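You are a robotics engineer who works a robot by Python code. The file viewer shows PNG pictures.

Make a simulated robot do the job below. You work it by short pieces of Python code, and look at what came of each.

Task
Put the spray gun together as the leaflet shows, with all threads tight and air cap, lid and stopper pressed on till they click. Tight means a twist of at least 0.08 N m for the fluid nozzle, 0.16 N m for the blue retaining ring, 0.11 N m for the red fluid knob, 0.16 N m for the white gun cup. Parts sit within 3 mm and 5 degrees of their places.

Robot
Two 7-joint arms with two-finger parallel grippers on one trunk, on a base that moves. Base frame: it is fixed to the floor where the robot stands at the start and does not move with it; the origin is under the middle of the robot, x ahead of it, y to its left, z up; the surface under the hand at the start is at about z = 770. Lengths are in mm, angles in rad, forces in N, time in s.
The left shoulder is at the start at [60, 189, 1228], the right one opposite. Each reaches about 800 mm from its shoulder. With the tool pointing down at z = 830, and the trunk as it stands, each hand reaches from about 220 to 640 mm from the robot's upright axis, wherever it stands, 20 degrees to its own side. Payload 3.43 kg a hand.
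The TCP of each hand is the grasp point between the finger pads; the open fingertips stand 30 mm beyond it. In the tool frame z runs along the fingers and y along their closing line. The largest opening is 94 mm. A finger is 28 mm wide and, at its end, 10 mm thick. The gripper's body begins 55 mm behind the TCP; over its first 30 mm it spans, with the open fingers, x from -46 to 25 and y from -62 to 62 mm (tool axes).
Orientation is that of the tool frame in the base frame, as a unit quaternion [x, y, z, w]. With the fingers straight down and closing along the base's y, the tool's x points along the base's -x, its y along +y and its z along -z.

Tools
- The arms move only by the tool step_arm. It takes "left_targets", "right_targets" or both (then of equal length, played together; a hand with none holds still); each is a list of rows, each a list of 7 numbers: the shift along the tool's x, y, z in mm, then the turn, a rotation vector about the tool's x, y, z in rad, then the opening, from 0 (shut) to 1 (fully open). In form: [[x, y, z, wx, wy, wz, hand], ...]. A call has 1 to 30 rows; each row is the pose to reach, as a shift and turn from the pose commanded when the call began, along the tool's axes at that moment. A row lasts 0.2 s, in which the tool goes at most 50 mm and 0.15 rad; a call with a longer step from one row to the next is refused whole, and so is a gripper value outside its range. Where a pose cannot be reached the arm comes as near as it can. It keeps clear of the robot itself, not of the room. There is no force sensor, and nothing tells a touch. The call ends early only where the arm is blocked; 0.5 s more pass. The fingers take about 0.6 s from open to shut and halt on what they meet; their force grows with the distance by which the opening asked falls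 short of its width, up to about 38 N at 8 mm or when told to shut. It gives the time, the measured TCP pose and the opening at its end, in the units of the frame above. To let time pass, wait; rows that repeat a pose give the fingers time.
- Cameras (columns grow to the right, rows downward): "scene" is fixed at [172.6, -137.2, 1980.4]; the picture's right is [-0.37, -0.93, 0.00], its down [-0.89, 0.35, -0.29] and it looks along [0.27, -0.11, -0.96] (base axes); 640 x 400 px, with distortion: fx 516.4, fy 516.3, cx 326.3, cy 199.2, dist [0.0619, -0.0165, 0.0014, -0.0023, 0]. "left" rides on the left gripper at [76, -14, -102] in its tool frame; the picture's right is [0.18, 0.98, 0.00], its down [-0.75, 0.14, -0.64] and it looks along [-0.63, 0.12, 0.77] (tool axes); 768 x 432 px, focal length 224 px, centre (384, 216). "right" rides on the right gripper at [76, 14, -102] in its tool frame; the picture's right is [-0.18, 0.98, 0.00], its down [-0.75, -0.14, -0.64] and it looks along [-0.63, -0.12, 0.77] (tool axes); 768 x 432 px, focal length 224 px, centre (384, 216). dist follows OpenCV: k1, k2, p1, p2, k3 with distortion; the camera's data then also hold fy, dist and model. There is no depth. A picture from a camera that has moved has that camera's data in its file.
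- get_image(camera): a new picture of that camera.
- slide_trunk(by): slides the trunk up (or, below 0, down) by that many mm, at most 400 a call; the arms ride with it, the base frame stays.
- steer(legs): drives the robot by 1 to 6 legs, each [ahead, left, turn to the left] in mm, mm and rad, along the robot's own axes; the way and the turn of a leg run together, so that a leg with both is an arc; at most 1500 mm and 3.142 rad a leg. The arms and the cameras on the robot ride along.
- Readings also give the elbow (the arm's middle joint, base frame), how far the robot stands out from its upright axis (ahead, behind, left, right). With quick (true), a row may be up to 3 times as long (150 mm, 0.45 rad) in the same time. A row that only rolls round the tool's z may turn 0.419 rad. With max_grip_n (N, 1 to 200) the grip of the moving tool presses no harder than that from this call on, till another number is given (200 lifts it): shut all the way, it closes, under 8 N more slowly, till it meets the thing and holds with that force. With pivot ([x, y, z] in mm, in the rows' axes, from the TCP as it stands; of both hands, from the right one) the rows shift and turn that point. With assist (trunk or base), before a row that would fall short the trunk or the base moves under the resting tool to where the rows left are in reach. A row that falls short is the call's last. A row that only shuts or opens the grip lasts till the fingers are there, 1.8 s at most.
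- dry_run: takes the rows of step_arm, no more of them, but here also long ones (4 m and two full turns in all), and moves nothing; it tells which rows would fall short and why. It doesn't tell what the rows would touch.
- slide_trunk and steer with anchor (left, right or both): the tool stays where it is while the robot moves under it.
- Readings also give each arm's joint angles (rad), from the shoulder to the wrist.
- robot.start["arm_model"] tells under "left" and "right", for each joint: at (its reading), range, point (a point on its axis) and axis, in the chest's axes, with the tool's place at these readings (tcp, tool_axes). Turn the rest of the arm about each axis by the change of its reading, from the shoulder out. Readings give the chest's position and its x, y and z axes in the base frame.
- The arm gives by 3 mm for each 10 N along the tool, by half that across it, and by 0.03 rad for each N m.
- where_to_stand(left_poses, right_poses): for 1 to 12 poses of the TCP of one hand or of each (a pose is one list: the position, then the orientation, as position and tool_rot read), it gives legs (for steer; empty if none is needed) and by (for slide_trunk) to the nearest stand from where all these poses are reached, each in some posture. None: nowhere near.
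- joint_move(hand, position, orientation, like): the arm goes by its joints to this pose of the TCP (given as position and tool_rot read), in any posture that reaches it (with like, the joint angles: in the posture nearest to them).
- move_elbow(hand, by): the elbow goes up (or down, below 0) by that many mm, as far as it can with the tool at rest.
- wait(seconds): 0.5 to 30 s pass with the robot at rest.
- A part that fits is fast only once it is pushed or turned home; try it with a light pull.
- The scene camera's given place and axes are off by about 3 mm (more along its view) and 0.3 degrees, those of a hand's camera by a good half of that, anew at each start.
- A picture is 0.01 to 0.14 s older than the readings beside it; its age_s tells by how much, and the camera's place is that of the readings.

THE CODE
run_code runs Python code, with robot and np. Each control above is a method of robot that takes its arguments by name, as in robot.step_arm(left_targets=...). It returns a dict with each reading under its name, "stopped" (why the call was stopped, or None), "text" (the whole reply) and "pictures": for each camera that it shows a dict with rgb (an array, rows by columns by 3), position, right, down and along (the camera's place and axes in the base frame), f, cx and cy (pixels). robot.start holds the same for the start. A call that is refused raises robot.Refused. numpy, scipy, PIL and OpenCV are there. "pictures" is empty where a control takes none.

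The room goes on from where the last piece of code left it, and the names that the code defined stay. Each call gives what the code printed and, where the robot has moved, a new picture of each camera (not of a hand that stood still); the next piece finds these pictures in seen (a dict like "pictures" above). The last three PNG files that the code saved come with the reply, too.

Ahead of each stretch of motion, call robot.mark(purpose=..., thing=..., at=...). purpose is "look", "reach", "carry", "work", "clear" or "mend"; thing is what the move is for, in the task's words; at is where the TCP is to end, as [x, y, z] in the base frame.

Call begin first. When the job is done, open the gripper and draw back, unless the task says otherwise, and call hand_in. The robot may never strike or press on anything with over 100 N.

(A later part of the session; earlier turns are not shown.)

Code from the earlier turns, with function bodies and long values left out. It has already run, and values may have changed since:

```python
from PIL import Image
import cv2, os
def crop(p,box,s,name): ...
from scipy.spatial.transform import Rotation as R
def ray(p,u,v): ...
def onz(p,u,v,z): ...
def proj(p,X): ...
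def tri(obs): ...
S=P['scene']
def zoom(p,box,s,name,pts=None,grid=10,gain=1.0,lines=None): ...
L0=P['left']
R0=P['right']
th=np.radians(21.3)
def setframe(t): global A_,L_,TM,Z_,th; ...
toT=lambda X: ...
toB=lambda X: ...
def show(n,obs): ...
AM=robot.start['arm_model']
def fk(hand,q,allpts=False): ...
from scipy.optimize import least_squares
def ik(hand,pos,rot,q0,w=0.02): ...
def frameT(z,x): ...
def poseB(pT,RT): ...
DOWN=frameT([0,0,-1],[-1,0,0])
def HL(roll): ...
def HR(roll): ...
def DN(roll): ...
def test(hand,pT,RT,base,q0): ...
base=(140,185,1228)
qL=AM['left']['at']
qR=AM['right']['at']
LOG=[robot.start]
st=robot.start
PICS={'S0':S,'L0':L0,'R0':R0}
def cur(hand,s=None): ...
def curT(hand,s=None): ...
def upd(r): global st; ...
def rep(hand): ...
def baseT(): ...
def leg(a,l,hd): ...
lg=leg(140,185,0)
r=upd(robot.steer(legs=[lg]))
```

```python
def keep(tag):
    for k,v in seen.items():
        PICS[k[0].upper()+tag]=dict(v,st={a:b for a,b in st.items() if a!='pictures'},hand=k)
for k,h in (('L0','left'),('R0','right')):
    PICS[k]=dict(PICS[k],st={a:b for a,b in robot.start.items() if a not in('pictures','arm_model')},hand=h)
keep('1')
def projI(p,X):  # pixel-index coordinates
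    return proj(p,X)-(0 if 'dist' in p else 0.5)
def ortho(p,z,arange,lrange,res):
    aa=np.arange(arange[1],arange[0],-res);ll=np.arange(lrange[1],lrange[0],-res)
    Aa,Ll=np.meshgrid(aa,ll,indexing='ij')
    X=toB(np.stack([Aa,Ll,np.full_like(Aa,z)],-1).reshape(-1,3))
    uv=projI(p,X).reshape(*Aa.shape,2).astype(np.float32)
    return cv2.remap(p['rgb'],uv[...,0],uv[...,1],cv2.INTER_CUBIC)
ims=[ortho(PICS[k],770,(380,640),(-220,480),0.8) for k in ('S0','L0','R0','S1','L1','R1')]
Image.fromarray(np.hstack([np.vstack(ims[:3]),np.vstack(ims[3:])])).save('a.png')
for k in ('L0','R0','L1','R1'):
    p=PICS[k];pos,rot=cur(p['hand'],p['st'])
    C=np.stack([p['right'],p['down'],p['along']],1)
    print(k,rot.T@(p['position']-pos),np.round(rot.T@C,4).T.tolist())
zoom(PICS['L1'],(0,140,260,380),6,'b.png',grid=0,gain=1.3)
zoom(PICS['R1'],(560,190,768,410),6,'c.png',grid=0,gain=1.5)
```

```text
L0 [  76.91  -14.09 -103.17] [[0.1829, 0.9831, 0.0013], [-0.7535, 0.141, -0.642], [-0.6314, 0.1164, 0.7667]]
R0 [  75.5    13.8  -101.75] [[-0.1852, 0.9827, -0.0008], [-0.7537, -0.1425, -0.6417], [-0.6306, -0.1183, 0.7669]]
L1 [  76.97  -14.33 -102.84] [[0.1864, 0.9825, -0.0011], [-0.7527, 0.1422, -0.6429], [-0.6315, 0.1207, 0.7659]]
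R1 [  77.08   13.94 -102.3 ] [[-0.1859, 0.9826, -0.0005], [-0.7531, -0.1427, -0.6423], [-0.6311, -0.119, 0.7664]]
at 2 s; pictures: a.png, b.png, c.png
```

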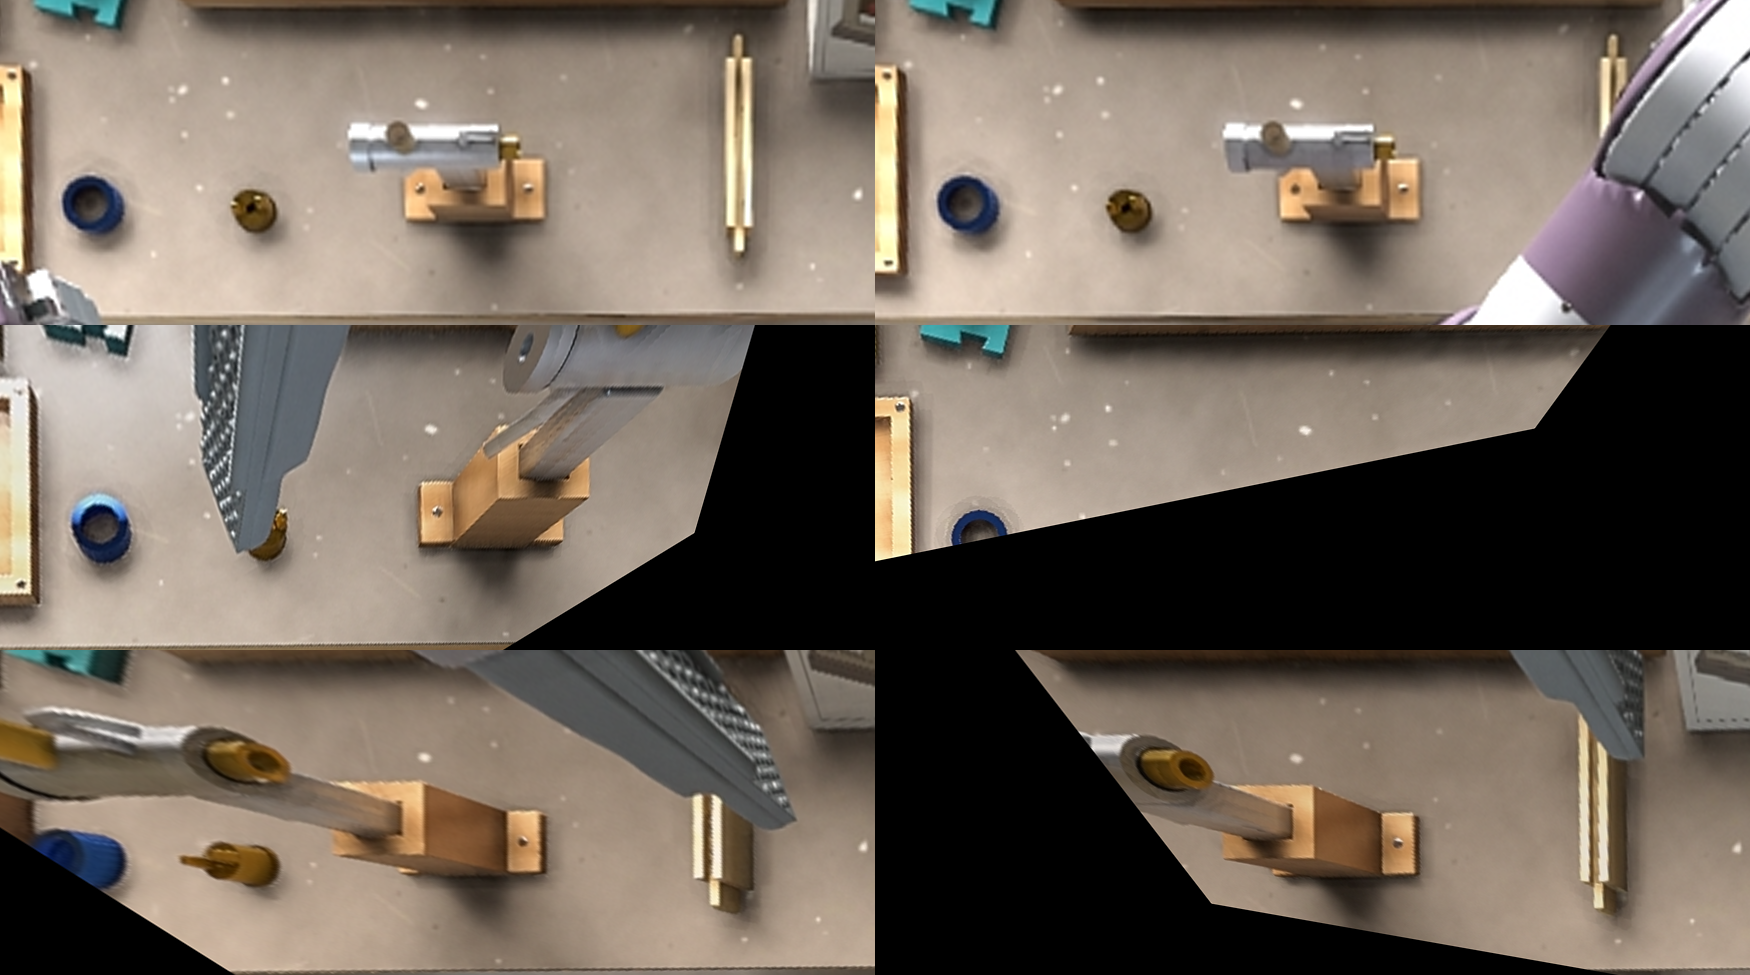

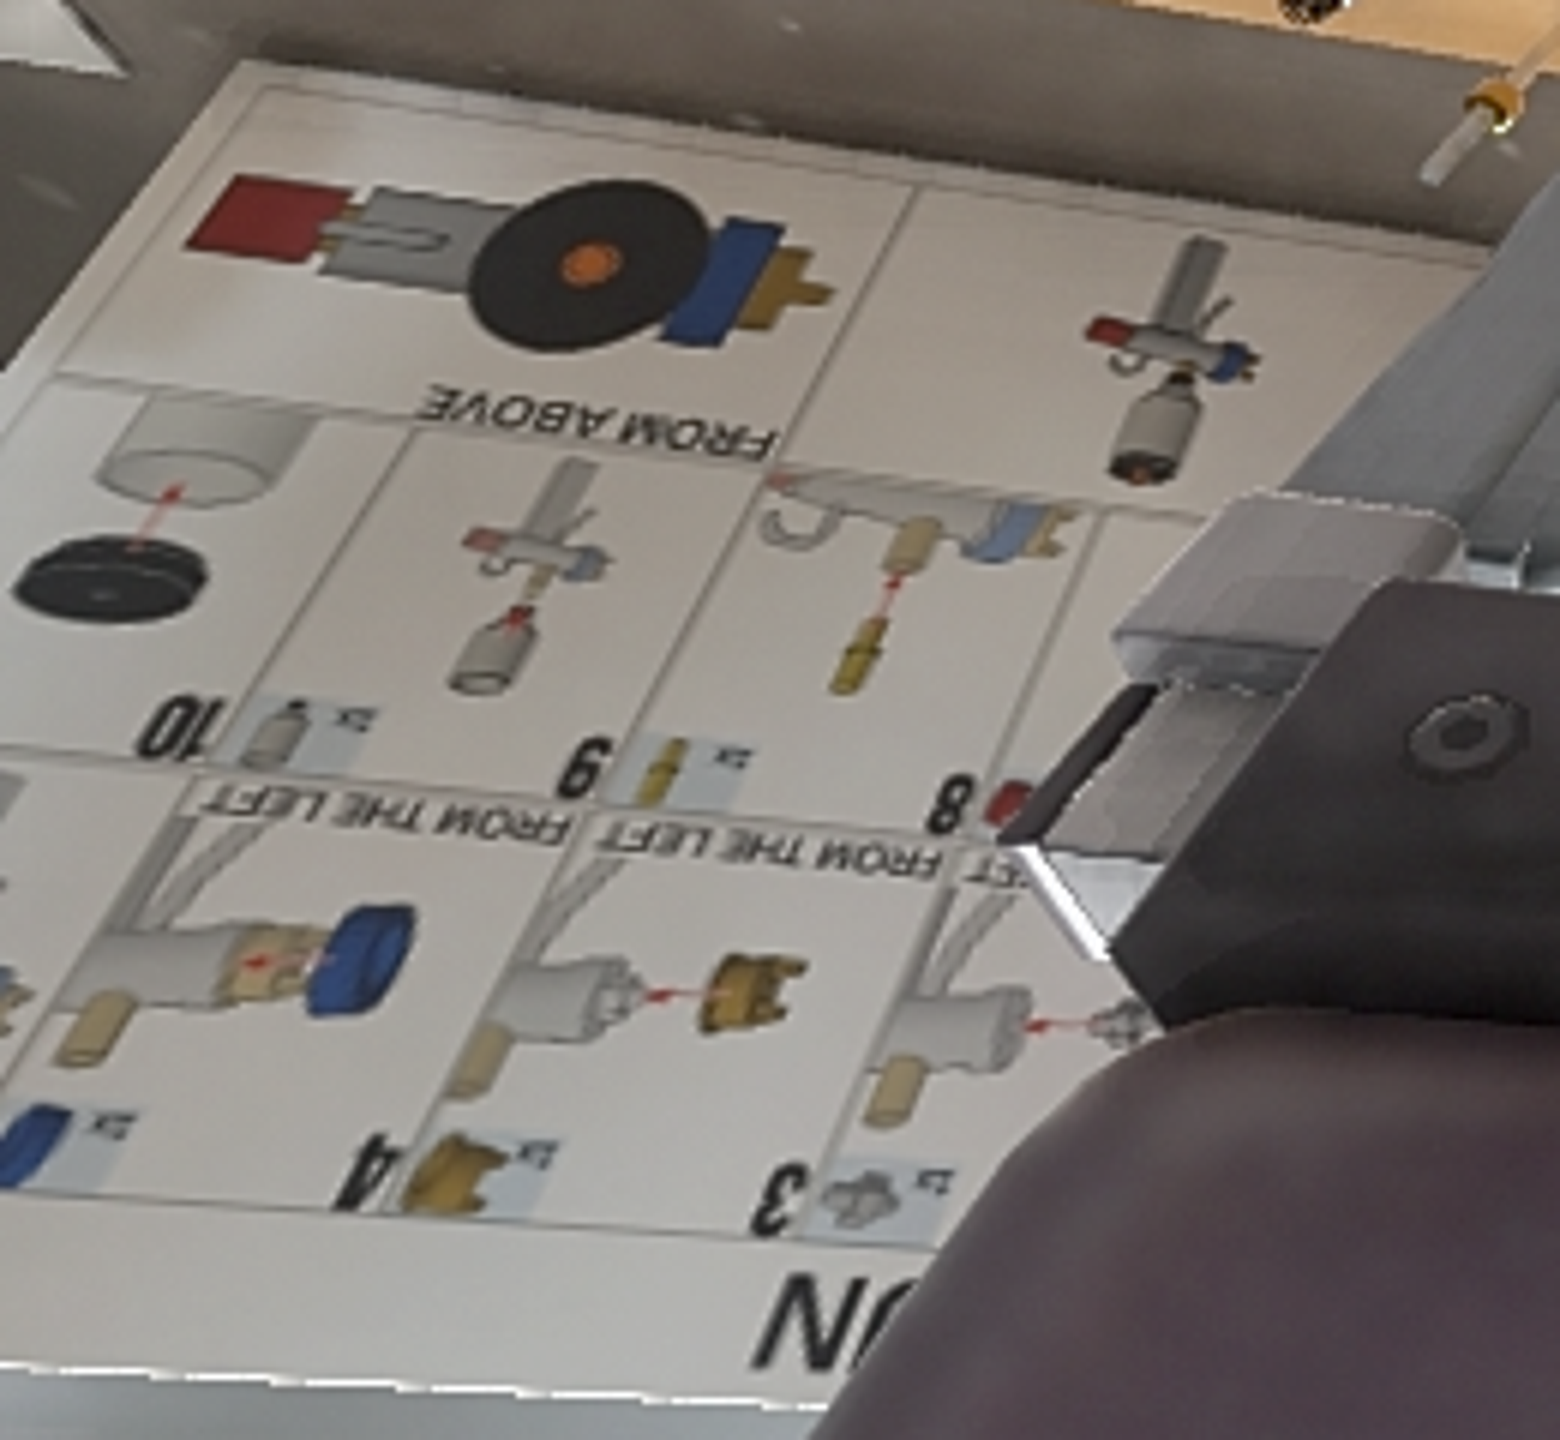

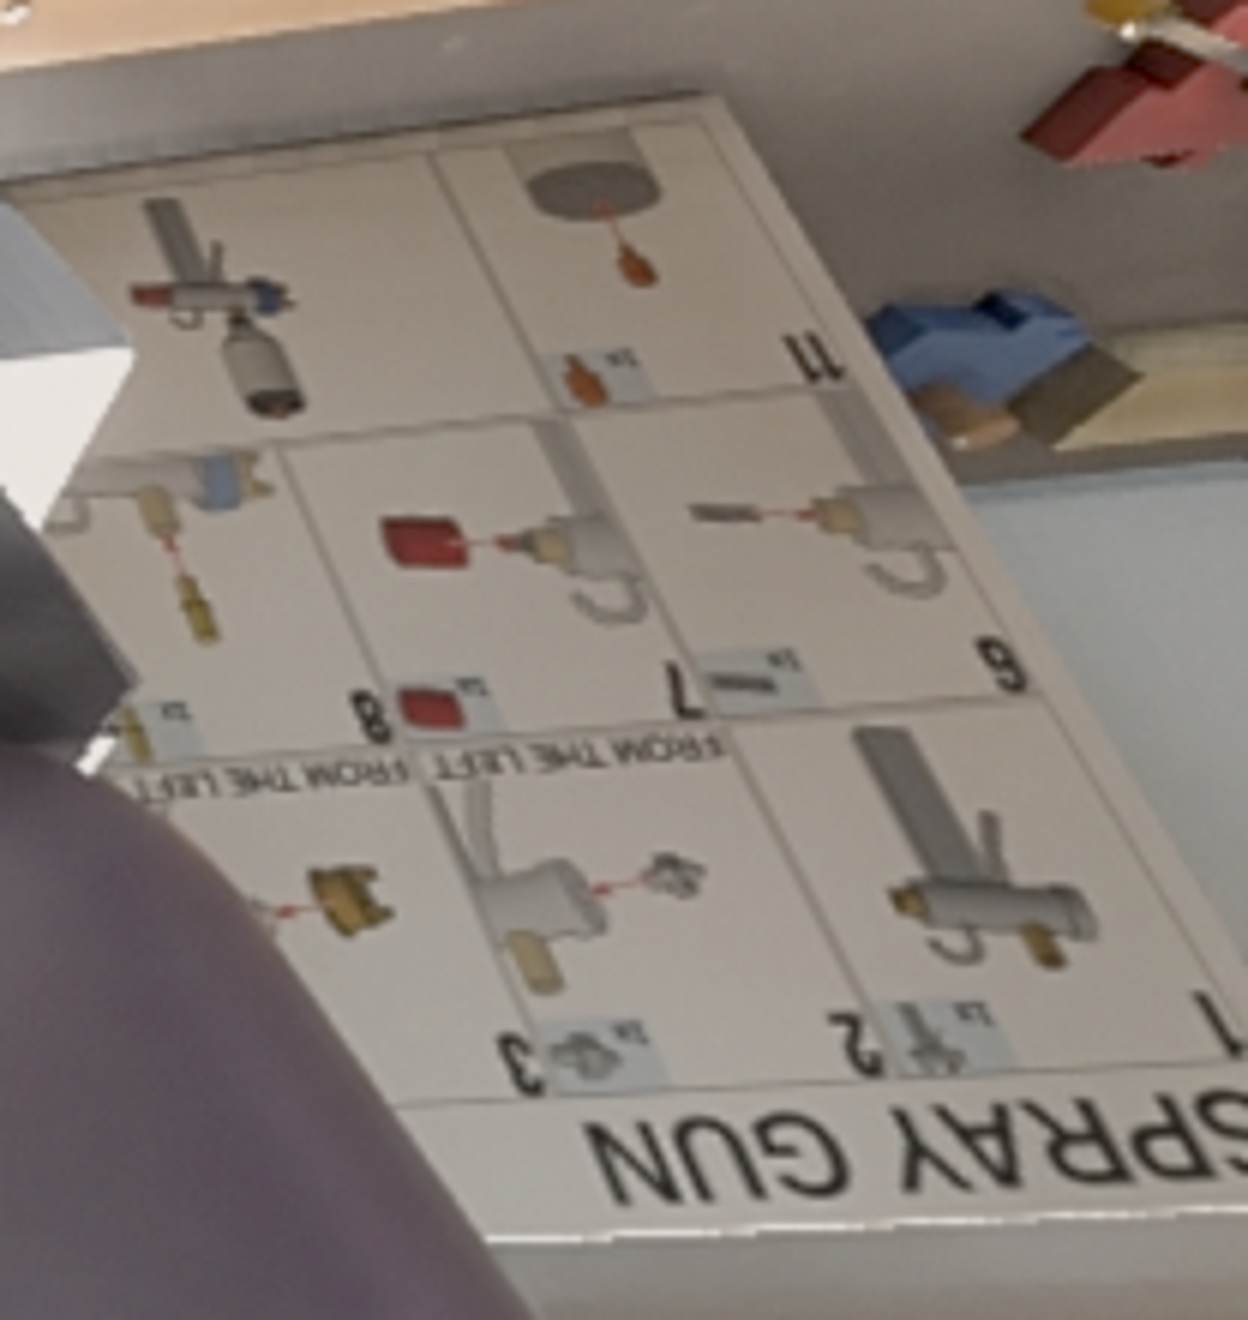

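```python
def mount(hand):
    s=1 if hand=='left' else -1
    y=np.radians(10.7);t=np.radians(40)
    rt=np.array([s*np.sin(y),np.cos(y),0]);al=np.array([-np.sin(t)*np.cos(y),s*np.sin(t)*np.sin(y),np.cos(t)])
    return np.array([76.4,-s*14.2,-102.4]),np.stack([rt,np.cross(al,rt),al],1)
def tcp_from_cam(p,hand):
    C=np.stack([p['right'],p['down'],p['along']],1);U,_,Vt=np.linalg.svd(C);C=U@Vt
    mp,mR=mount(hand);rot=C@mR.T
    return toT(np.array(p['position'])-rot@mp),TM.T@rot
def best(hand):
    return tcp_from_cam(robot.get_image(camera=hand)['pictures'][hand],hand)
GRIP={'left':1.0,'right':1.0}
def smooth(n):
    t=np.arange(1,n+1)/n
    return 0.5*(t*t*(3-2*t))+0.5*t if n>3 else t
def rows_to(p0,r0,way,g0,vmax=40,wmax=0.13):
    """way: list of (pos,rot,grip); one flowing path through all"""
    ps=[np.array(p0,float)]+[np.array(w[0],float) for w in way];rs=[r0]+[w[1] for w in way];gs=[g0]+[w[2] for w in way]
    rv=[R.from_matrix(rs[i].T@rs[i+1]).as_rotvec() for i in range(len(way))]
    vm=[w[3] if len(w)>3 else vmax for w in way]
    c=np.array([max(np.linalg.norm(ps[i+1]-ps[i])/vm[i],np.linalg.norm(rv[i])/wmax,1e-3) for i in range(len(way))])
    cs=np.r_[0,np.cumsum(c)];tot=cs[-1]
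    n=int(np.ceil(tot*1.25)) if tot>3 else int(np.ceil(tot))
    if n>30 and tot<=30: n=30;tt=np.arange(1,31)/30
    else: tt=smooth(n)
    rows=[]
    for s in tt*tot:
        i=min(np.searchsorted(cs,s-1e-9)-1,len(way)-1);i=max(i,0);f=(s-cs[i])/c[i]
        p=ps[i]+f*(ps[i+1]-ps[i]);r=rs[i]@R.from_rotvec(f*rv[i]).as_matrix()
        rows.append([*map(float,r0.T@(p-p0)),*map(float,R.from_matrix(r0.T@r).as_rotvec()),float(np.clip(gs[i]+f*(gs[i+1]-gs[i]),0,1))])
    return rows
def step(hand,rows,**kw):
    r=upd(robot.step_arm(**{hand+'_targets':rows},**kw));GRIP[hand]=rows[-1][6];return r
def go(hand,way,dry=False,vmax=40,wmax=0.13,**kw):
    p0,r0=best(hand)
    g=GRIP[hand];W=[]
    for w in way:
        w=list(w)
        if len(w)<3 or w[2] is None: w=w[:2]+[g]+w[3:]
        g=w[2];W.append(w)
    rows=rows_to(p0,r0,W,GRIP[hand],vmax,wmax)
    if dry: print(len(rows),robot.dry_run(**{hand+'_targets':rows})['text']);return
    r=step(hand,rows,**kw);repb(hand);return r
def repb(hand):
    p,r=best(hand)
    print(hand,'T',p,'rd',curT(hand)[0],'z',np.round(r[:,2],4).tolist(),'x',np.round(r[:,0],4).tolist(),'w',st[hand+'_grip_width'],'q',st[hand+'_joint angles'],'t',st['time'])
repb('left');repb('right')
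way=[([655,307,905],DN(-np.pi/2),0.5)]
go('left',way,dry=True)
robot.mark(purpose='reach',thing='fluid nozzle',at=list(toB([655,307,835])))
r=go('left',way);print(r['pictures'].keys())
```

```text
left T [ 570.74  410.02 1030.16] rd [ 571.33  409.99 1029.7 ] z [-0.0024, 0.0027, -1.0] x [-0.9999, -0.0116, 0.0024] w 93.8 q [0.084, 0.473, 0.346, 1.803, -0.002, 0.522, -0.082] t 2.3
right T [ 462.45 -243.59 1025.15] rd [ 463.2  -243.37 1025.3 ] z [-0.0029, 0.0022, -1.0] x [-0.9999, -0.0129, 0.0029] w 94.0 q [0.752, 0.38, 0.464, 1.813, 0.0, 0.483, -0.752] t 2.3
15 every row is in reach
left T [655.46 308.57 907.25] rd [653.88 308.46 906.1 ] z [0.0001, -0.0046, -1.0] x [-0.0037, -1.0, 0.0046] w 47.1 q [-0.152, 0.988, 0.302, 1.314, 0.007, 0.534, 1.703] t 6.5
dict_keys([])
at 7 s; pictures: scene, left
```

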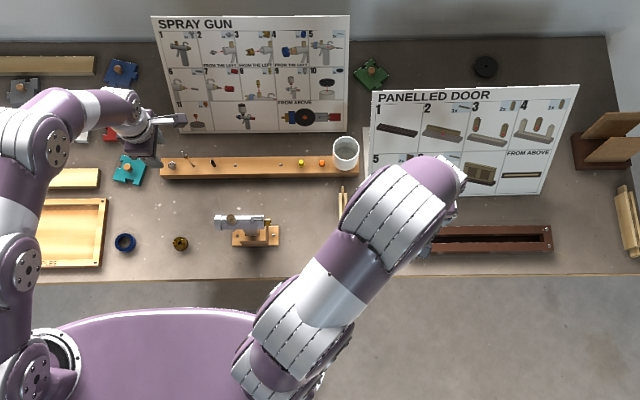

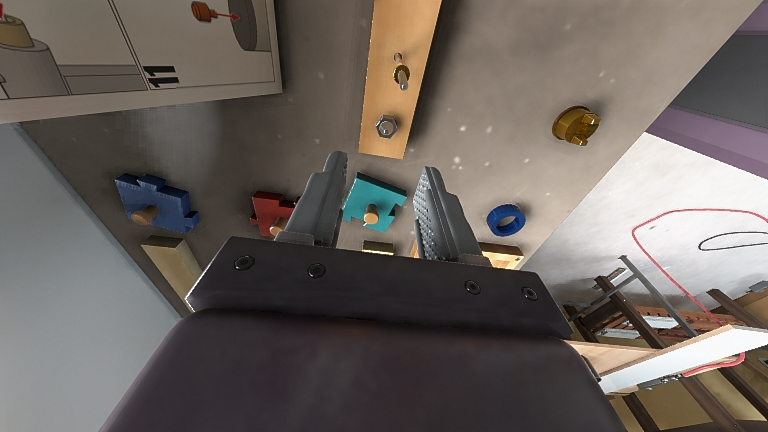

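```python
keep('2')
zoom(PICS['L2'],(340,35,450,165),9,'a.png')
zoom(PICS['L2'],(475,90,625,250),7,'b.png')
im=np.vstack([ortho(PICS[k],770,(380,760),(-260,500),0.6) for k in ('L1','L2')])
Image.fromarray(im).save('c.png')
```

```text
at 7 s; pictures: a.png, b.png, c.png
```

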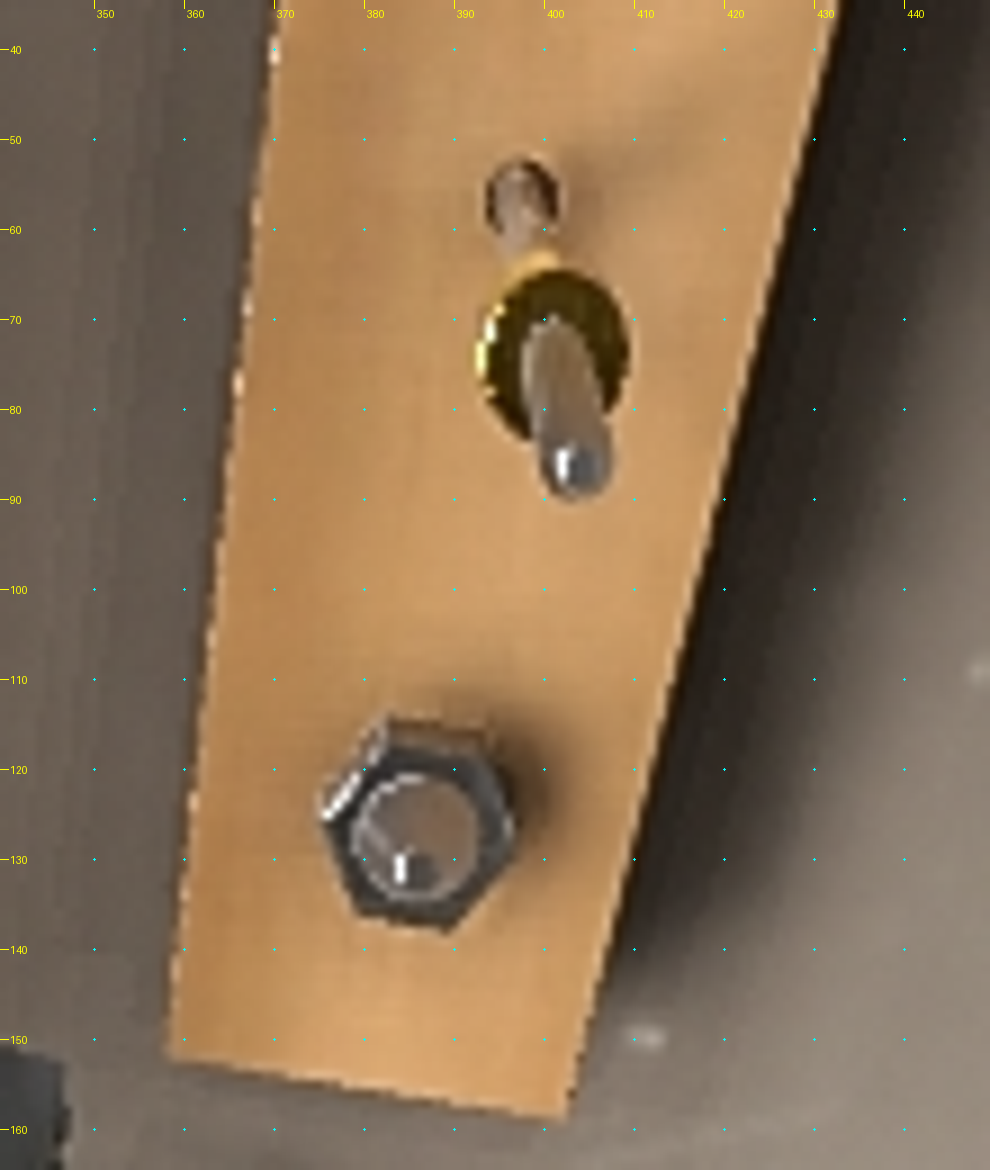

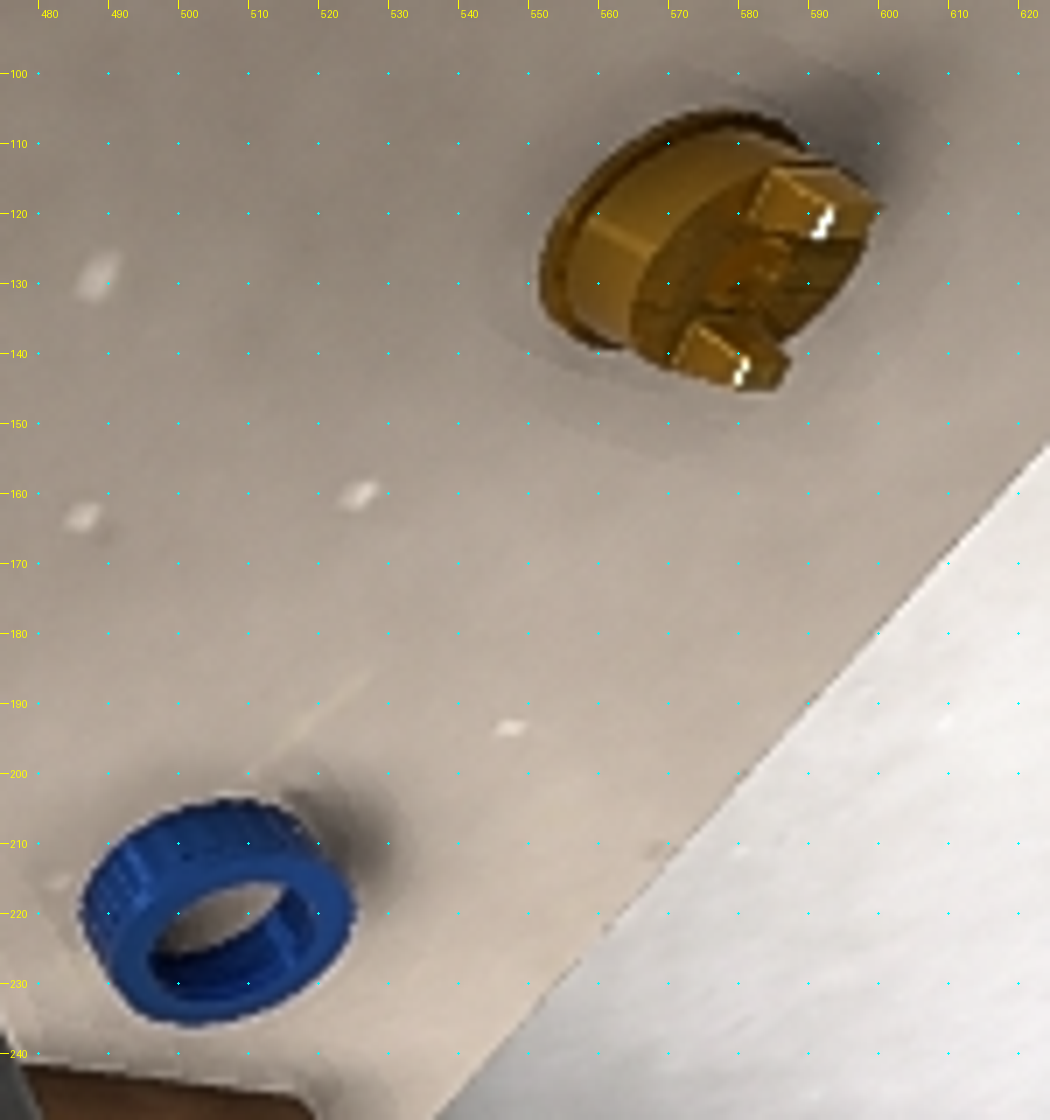

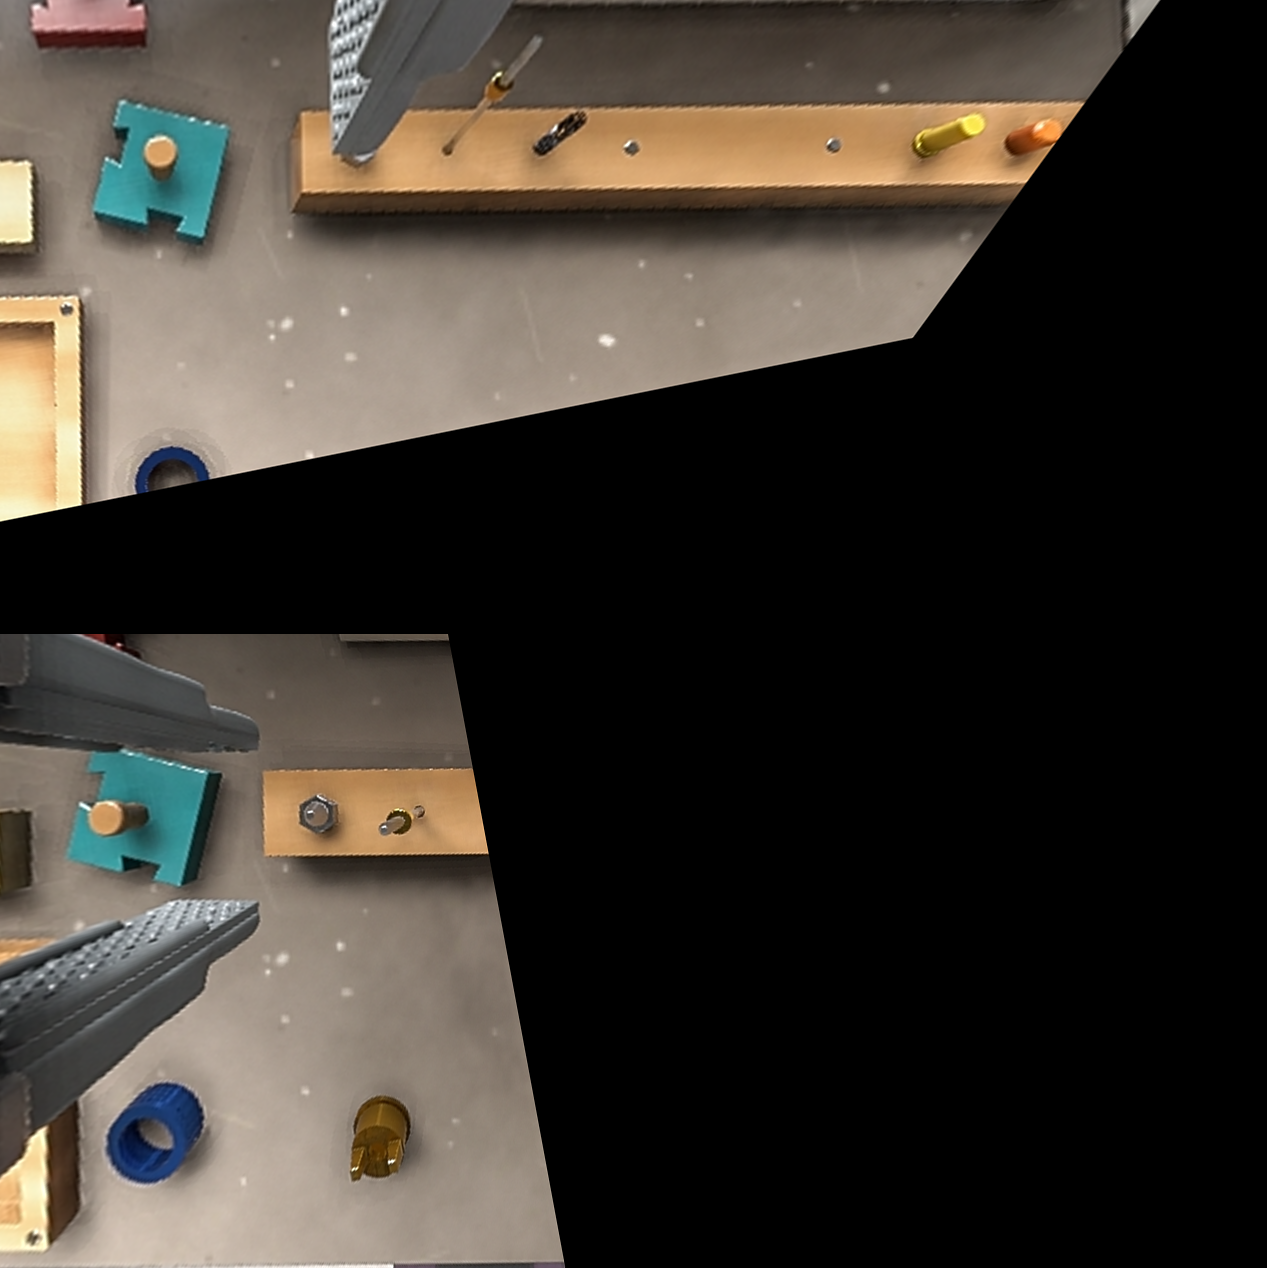

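```python
from scipy import ndimage as ndi
# camera model in table frame, with corrections
CAL={'left':np.zeros(6),'right':np.zeros(6),'scene':np.zeros(6)}
PCOR={}
def camT(k,cal=None,pc=None):
    p=PICS[k] if isinstance(k,str) else k
    h=p.get('hand','scene')
    C=np.stack([p['right'],p['down'],p['along']],1);U,_,Vt=np.linalg.svd(C);C=TM.T@U@Vt
    o=toT(p['position'])
    c=CAL[h] if cal is None else cal
    if pc is None and isinstance(k,str): pc=PCOR.get(k)
    if pc is not None:
        o=o+pc[:3];C=R.from_rotvec(pc[3:]).as_matrix()@C
    o=o+C@c[:3];C=C@R.from_rotvec(c[3:]).as_matrix()
    return o,C,p
def prj(cam,X):
    o,C,p=cam if isinstance(cam,tuple) else camT(cam)
    c=(np.atleast_2d(X)-o)@C
    x=c[:,0]/c[:,2];y=c[:,1]/c[:,2]
    if 'dist' in p:
        k1,k2,p1,p2,k3=p['dist'];r2=x*x+y*y;f=1+k1*r2+k2*r2*r2
        x,y=x*f+2*p1*x*y+p2*(r2+2*x*x),y*f+p1*(r2+2*y*y)+2*p2*x*y
    out=np.stack([p['cx']-0.5+p['f']*x,p['cy']-0.5+p.get('fy',p['f'])*y],1)
    out[c[:,2]<=1]=-1e4
    return out
def rayT(cam,u,v):
    o,C,p=cam if isinstance(cam,tuple) else camT(cam)
    u+=0.5;v+=0.5
    if 'dist' in p:
        K=np.array([[p['f'],0,p['cx']],[0,p['fy'],p['cy']],[0,0,1]])
        x,y=cv2.undistortPoints(np.array([[[u,v]]],float),K,np.array(p['dist'],float))[0,0]
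    else: x=(u-p['cx'])/p['f'];y=(v-p['cy'])/p['f']
    d=C@[x,y,1];return o,d/np.linalg.norm(d)
def onp(k,u,v,ax,val):
    o,d=rayT(k,u,v);return o+d*(val-o[ax])/d[ax]
def triT(obs,name=''):
    f=lambda X:np.concatenate([prj(k,X)[0]-[u,v] for k,u,v in obs])
    A=np.zeros((3,3));b=np.zeros(3)
    for k,u,v in obs:
        o,d=rayT(k,u,v);M=np.eye(3)-np.outer(d,d);A+=M;b+=M@o
    s=least_squares(f,np.linalg.solve(A,b));print(name,s.x,'res',s.fun);return s.x
def patch(k,c,half,res,e1=(-1,0,0),e2=(0,-1,0)):
    g=np.arange(-half,half+1e-6,res);I,J=np.meshgrid(g,g,indexing='ij')
    X=np.array(c)+I[...,None]*np.array(e1)+J[...,None]*np.array(e2)
    uv=prj(k,X.reshape(-1,3)).reshape(*I.shape,2).astype(np.float32)
    p=PICS[k] if isinstance(k,str) else k
    H,W=p['rgb'].shape[:2]
    ok=uv[...,0].min()>1 and uv[...,1].min()>1 and uv[...,0].max()<W-2 and uv[...,1].max()<H-2
    return cv2.remap(p['rgb'],uv[...,0],uv[...,1],cv2.INTER_CUBIC),X,ok
def blob(k,c,srch=6):
    im,X,ok=patch(k,c,srch+8,0.5)
    if not ok: return None
    g=im.astype(float).mean(2);d=ndi.gaussian_filter(g,2.5)-ndi.gaussian_filter(g,9)
    m=np.linalg.norm(X-c,axis=2)<=srch
    i=np.unravel_index(np.argmax(np.where(m,d,-99)),d.shape)
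    if np.linalg.norm(X[i]-c)>srch-0.7 or d[i]<2.5: return None
    near=np.linalg.norm(X-X[i],axis=2)<5
    ring=(np.linalg.norm(X-X[i],axis=2)>5.5)&(np.linalg.norm(X-X[i],axis=2)<8)
    col=im[ring].astype(float).mean(0)
    if d[ring].std()>0.3*d[i]+0.3 or not(1.02<col[0]/col[2]<1.6): return None
    w=np.clip(d-0.4*d[i],0,None)*near
    return (X*w[...,None]).sum((0,1))/w.sum(),d[i]
# catalogue from the scene picture
im=ortho(S,770,(395,1000),(-780,640),1.0).astype(float).mean(2)
d=ndi.gaussian_filter(im,1.3)-ndi.gaussian_filter(im,4.5)
pk=np.argwhere((d==ndi.maximum_filter(d,9))&(d>2.5))
CAT=[]
for i,j in pk:
    b=blob('S0',np.array([1000.-i,640.-j,770]),3)
    if b is not None and b[0][0]<760: CAT.append(b[0])
CAT=np.array(CAT);print(len(CAT))
zoom(S,(0,0,640,300),2.5,'a.png',pts=prj('S0',CAT),grid=0)
for k in ('L0','L1','L2','R0','R1'):
    o=[(i,blob(k,c,11)) for i,c in enumerate(CAT)]
    print(k,[(i,np.round(b[0]-CAT[i],0)[:2].astype(int).tolist()) for i,b in o if b is not None])
```

```text
155
L0 [(38, [2, -6]), (39, [7, 0]), (54, [2, -7]), (64, [0, -5]), (66, [6, 7]), (67, [0, -4]), (68, [1, -7]), (73, [-1, -4]), (86, [0, -5]), (99, [-1, -5]), (109, [-1, -6]), (110, [1, 2]), (117, [-1, -6]), (126, [8, -3]), (130, [7, 4]), (131, [-2, -5]), (136, [0, -6]), (140, [8, -1]), (141, [3, -2]), (142, [-2, -4]), (144, [-3, -6]), (149, [-1, -7])]
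L1 [(4, [4, 0]), (6, [-2, -2]), (8, [0, -4]), (9, [-5, -5]), (12, [3, -6]), (18, [3, -7]), (20, [-2, -3]), (21, [-2, -2]), (22, [-1, -4]), (23, [5, 1]), (24, [-2, -2]), (28, [-1, -4]), (33, [-1, -4]), (36, [-1, -4]), (38, [1, -6]), (39, [6, -1]), (42, [5, 8]), (44, [6, -3]), (45, [6, 3]), (46, [3, -9]), (48, [5, 1]), (51, [4, -2]), (53, [-1, -5]), (54, [1, -6]), (61, [1, -7]), (62, [-1, -5]), (64, [-1, -5]), (65, [0, -6]), (67, [-1, -5]), (68, [0, -6]), (72, [-1, -5]), (73, [-2, -4]), (80, [0, 6]), (81, [-1, 7]), (83, [-2, -5]), (92, [-8, -5]), (101, [-6, -3])]
L2 [(0, [-2, 5]), (6, [-3, 2]), (7, [6, 7]), (8, [1, -1]), (11, [1, -2]), (28, [-1, -2]), (31, [-2, -1]), (44, [-1, -4]), (45, [-1, 2]), (53, [-1, -2]), (58, [-3, 0]), (62, [-2, -2]), (64, [-2, -2]), (72, [-2, -3]), (83, [-2, -2]), (92, [-6, -1]), (99, [-3, -3]), (109, [-3, -4]), (110, [0, 7]), (117, [-3, -4]), (131, [-4, -2]), (144, [-5, -2])]
R0 [(7, [2, 7]), (8, [-1, -1]), (16, [-9, 4]), (17, [4, 2]), (19, [-3, -2]), (26, [3, -8]), (28, [-1, 0]), (29, [2, -8]), (36, [1, 0]), (38, [-1, -1]), (39, [3, 6]), (53, [-2, -2]), (54, [-1, -1]), (65, [-1, -2]), (68, [-2, -2]), (74, [-8, 4]), (85, [-3, 1]), (87, [-2, -2]), (88, [-8, -6]), (95, [-1, -2]), (98, [-2, -2]), (102, [-2, 6]), (103, [-1, -3]), (108, [-1, 5]), (109, [-2, -1]), (126, [4, 5]), (130, [-3, -3]), (132, [-1, -3]), (138, [-1, -3]), (145, [10, 2]), (146, [-1, -4]), (149, [-1, -3]), (150, [-1, -3])]
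R1 [(8, [-1, 3]), (9, [-2, 2]), (26, [2, -8]), (29, [1, -8]), (38, [-2, 1]), (39, [-2, 3]), (41, [5, 0]), (42, [6, 3]), (47, [5, 7]), (53, [-3, 2]), (54, [-2, 1]), (61, [-2, 0]), (65, [-2, 1]), (68, [-2, 1]), (71, [1, -8]), (74, [-2, 6]), (87, [-3, 0]), (94, [-3, 0]), (95, [-2, 0]), (96, [0, 5]), (103, [-2, -2]), (104, [5, 5]), (107, [-5, 3]), (115, [-6, -5]), (137, [-4, -1]), (138, [-3, -3]), (145, [8, 3]), (146, [-2, -4]), (150, [-3, -2]), (152, [-1, -9])]
at 7 s; pictures: a.png
```

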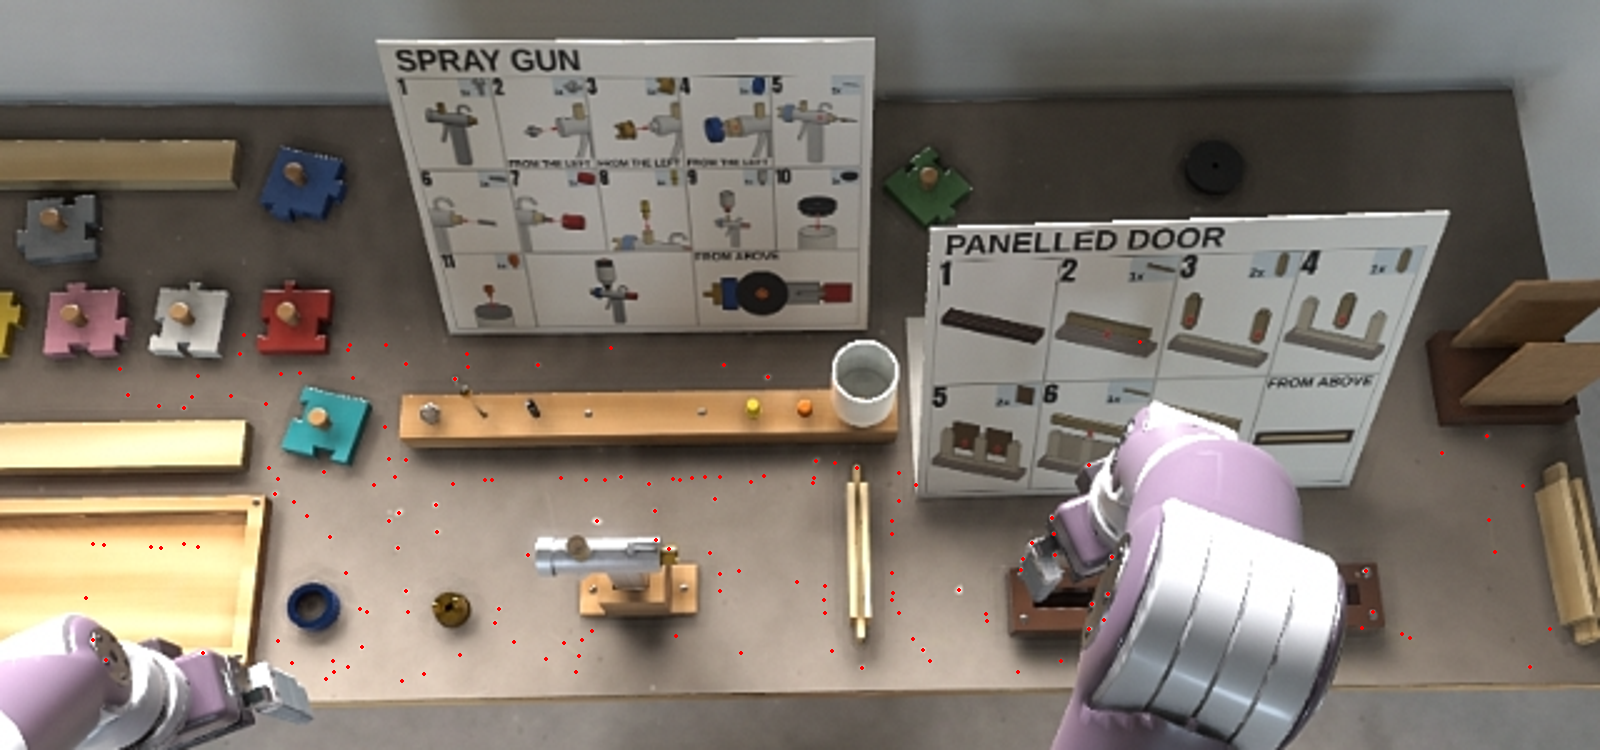

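```python
PICS['S0']['hand']='scene'
for k in PICS:
    if k[0]=='S': PICS[k]['hand']='scene'
ZT=770.
OBS={}  # (pic, id)->(u,v)
for k in ('L0','L1','L2','R0','R1'):
    for i,c in enumerate(CAT):
        b=blob(k,c+[-1,-2.5,0],6.5)
        if b is not None: OBS[(k,i)]=prj(k,b[0])[0]
for i,c in enumerate(CAT): OBS[('S0',i)]=prj('S0',c)[0]
PTS={i:c.copy() for i,c in enumerate(CAT)}
FREE={} # named 3D points: name -> xyz ; obs in OBS with (pic,name)
from scipy.sparse import lil_matrix
def BA(sp=0.3,sr=0.001,minobs=3,verbose=True):
    global ZT
    from collections import Counter
    cnt=Counter(i for (k,i) in OBS)
    ids=[i for i in PTS if cnt[i]>=minobs];fr=[n for n in FREE if cnt[n]>=2]
    use=set(ids)|set(fr)
    pics=sorted({k for (k,i) in OBS if i in use});hp=[k for k in pics if k[0]!='S']
    by={k:[i for (kk,i) in OBS if kk==k and i in use] for k in pics}
    uv={k:np.array([OBS[(k,i)] for i in by[k]]) for k in pics}
    x0=np.r_[CAL['left'],CAL['right'],CAL['scene'],ZT,np.concatenate([PCOR.get(k,np.zeros(6)) for k in hp]),np.concatenate([PTS[i][:2] for i in ids]),np.concatenate([FREE[n] for n in fr]) if fr else []]
    o1=19+6*len(hp);o2=o1+2*len(ids)
    allid={i:j for j,i in enumerate(ids+fr)};idx={k:[allid[i] for i in by[k]] for k in pics}
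    sc=np.r_[[1.7]*3,[0.003]*3]
    def un(x):
        cal={'left':x[:6],'right':x[6:12],'scene':x[12:18]}
        pc={k:x[19+6*j:25+6*j] for j,k in enumerate(hp)}
        X=np.vstack([np.c_[x[o1:o2].reshape(-1,2),np.full(len(ids),x[18])],x[o2:].reshape(-1,3)])
        return cal,pc,X
    W={}
    def res(x,raw=False):
        cal,pc,X=un(x);out={}
        for k in pics:
            out[k]=prj(camT(PICS[k],cal[PICS[k]['hand']],pc.get(k)),X[idx[k]])-uv[k]
        if raw: return out
        return np.concatenate([(out[k]*W[k][:,None]).ravel()/0.3 for k in pics]+[x[:6]/sc,x[6:12]/sc,x[12:18]/np.r_[3,3,6,[0.005]*3],[(x[18]-770)/5]]+[pc[k]/np.r_[[sp]*3,[sr]*3] for k in hp])
    x=x0;xs=np.r_[sc,sc,sc,1,np.tile(sc,len(hp)),np.ones(len(x0)-o1)]
    for it,cs in enumerate((3,1.2,0.6,0.5)):
        o=res(x,True)
        for k in pics: W[k]=1/np.sqrt(1+(np.linalg.norm(o[k],axis=1)/cs)**2)
        s=least_squares(res,x,x_scale=xs,method='lm',max_nfev=4*len(x));x=s.x
    cal,pc,X=un(x);CAL.update(cal);PCOR.update(pc);ZT=x[18]
    for i in PTS: PTS[i][2]=ZT
    for i in ids: PTS[i]=X[allid[i]].copy()
    for n in fr: FREE[n]=X[allid[n]].copy()
    sd=np.sqrt(np.diag(np.linalg.inv(s.jac.T@s.jac)))
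    o=res(x,True)
    if verbose:
        for j,h in enumerate(('left','right','scene')): print(h,CAL[h][:3],CAL[h][3:]*1000,'sd',sd[6*j:6*j+3],sd[6*j+3:6*j+6]*1000)
        print('ZT',ZT,sd[18])
        for k in pics: print(k,len(o[k]),'med',round(float(np.median(np.linalg.norm(o[k],axis=1))),2),(PCOR[k][:3],PCOR[k][3:]*1000) if k in PCOR else '')
    return {(k,i):e for k in pics for i,e in zip(by[k],o[k])}
import time;t0=time.time()
E=BA();print(time.time()-t0)
```

```text
left [1.77 0.5  1.01] [ 0.18 -1.32  1.49] sd [0.56 0.96 1.03] [1.69 1.26 1.25]
right [-0.33  1.13  1.22] [-0.77  1.31  0.36] sd [1.07 1.09 1.17] [1.71 1.43 1.44]
scene [-0.24 -0.28 -4.14] [-0.01  2.28 -3.61] sd [2.5  2.54 2.1 ] [2.07 1.99 1.36]
ZT 772.5740306079117 1.3150494324607265
L0 19 med 0.19 (array([ 0.31,  0.14, -0.04]), array([ 1.03, -0.62,  0.91]))
L1 22 med 0.09 (array([-0.3 , -0.02,  0.21]), array([-0.55,  0.85, -1.34]))
L2 17 med 0.08 (array([-0.06, -0.02, -0.18]), array([-0.11, -0.22,  0.22]))
R0 24 med 0.14 (array([-0.23, -0.05,  0.18]), array([0.9 , 0.8 , 0.77]))
R1 17 med 0.14 (array([ 0.28, -0.05, -0.19]), array([-1.  , -0.55, -0.71]))
S0 40 med 0.12 
2.940843105316162
at 7 s; pictures: none, as the robot has not moved
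```

```python
zoom(PICS['L1'],(180,110,335,180),10,'a.png')
zoom(PICS['R1'],(655,135,768,210),12,'b.png')
```

```text
at 7 s; pictures: a.png, b.png
```

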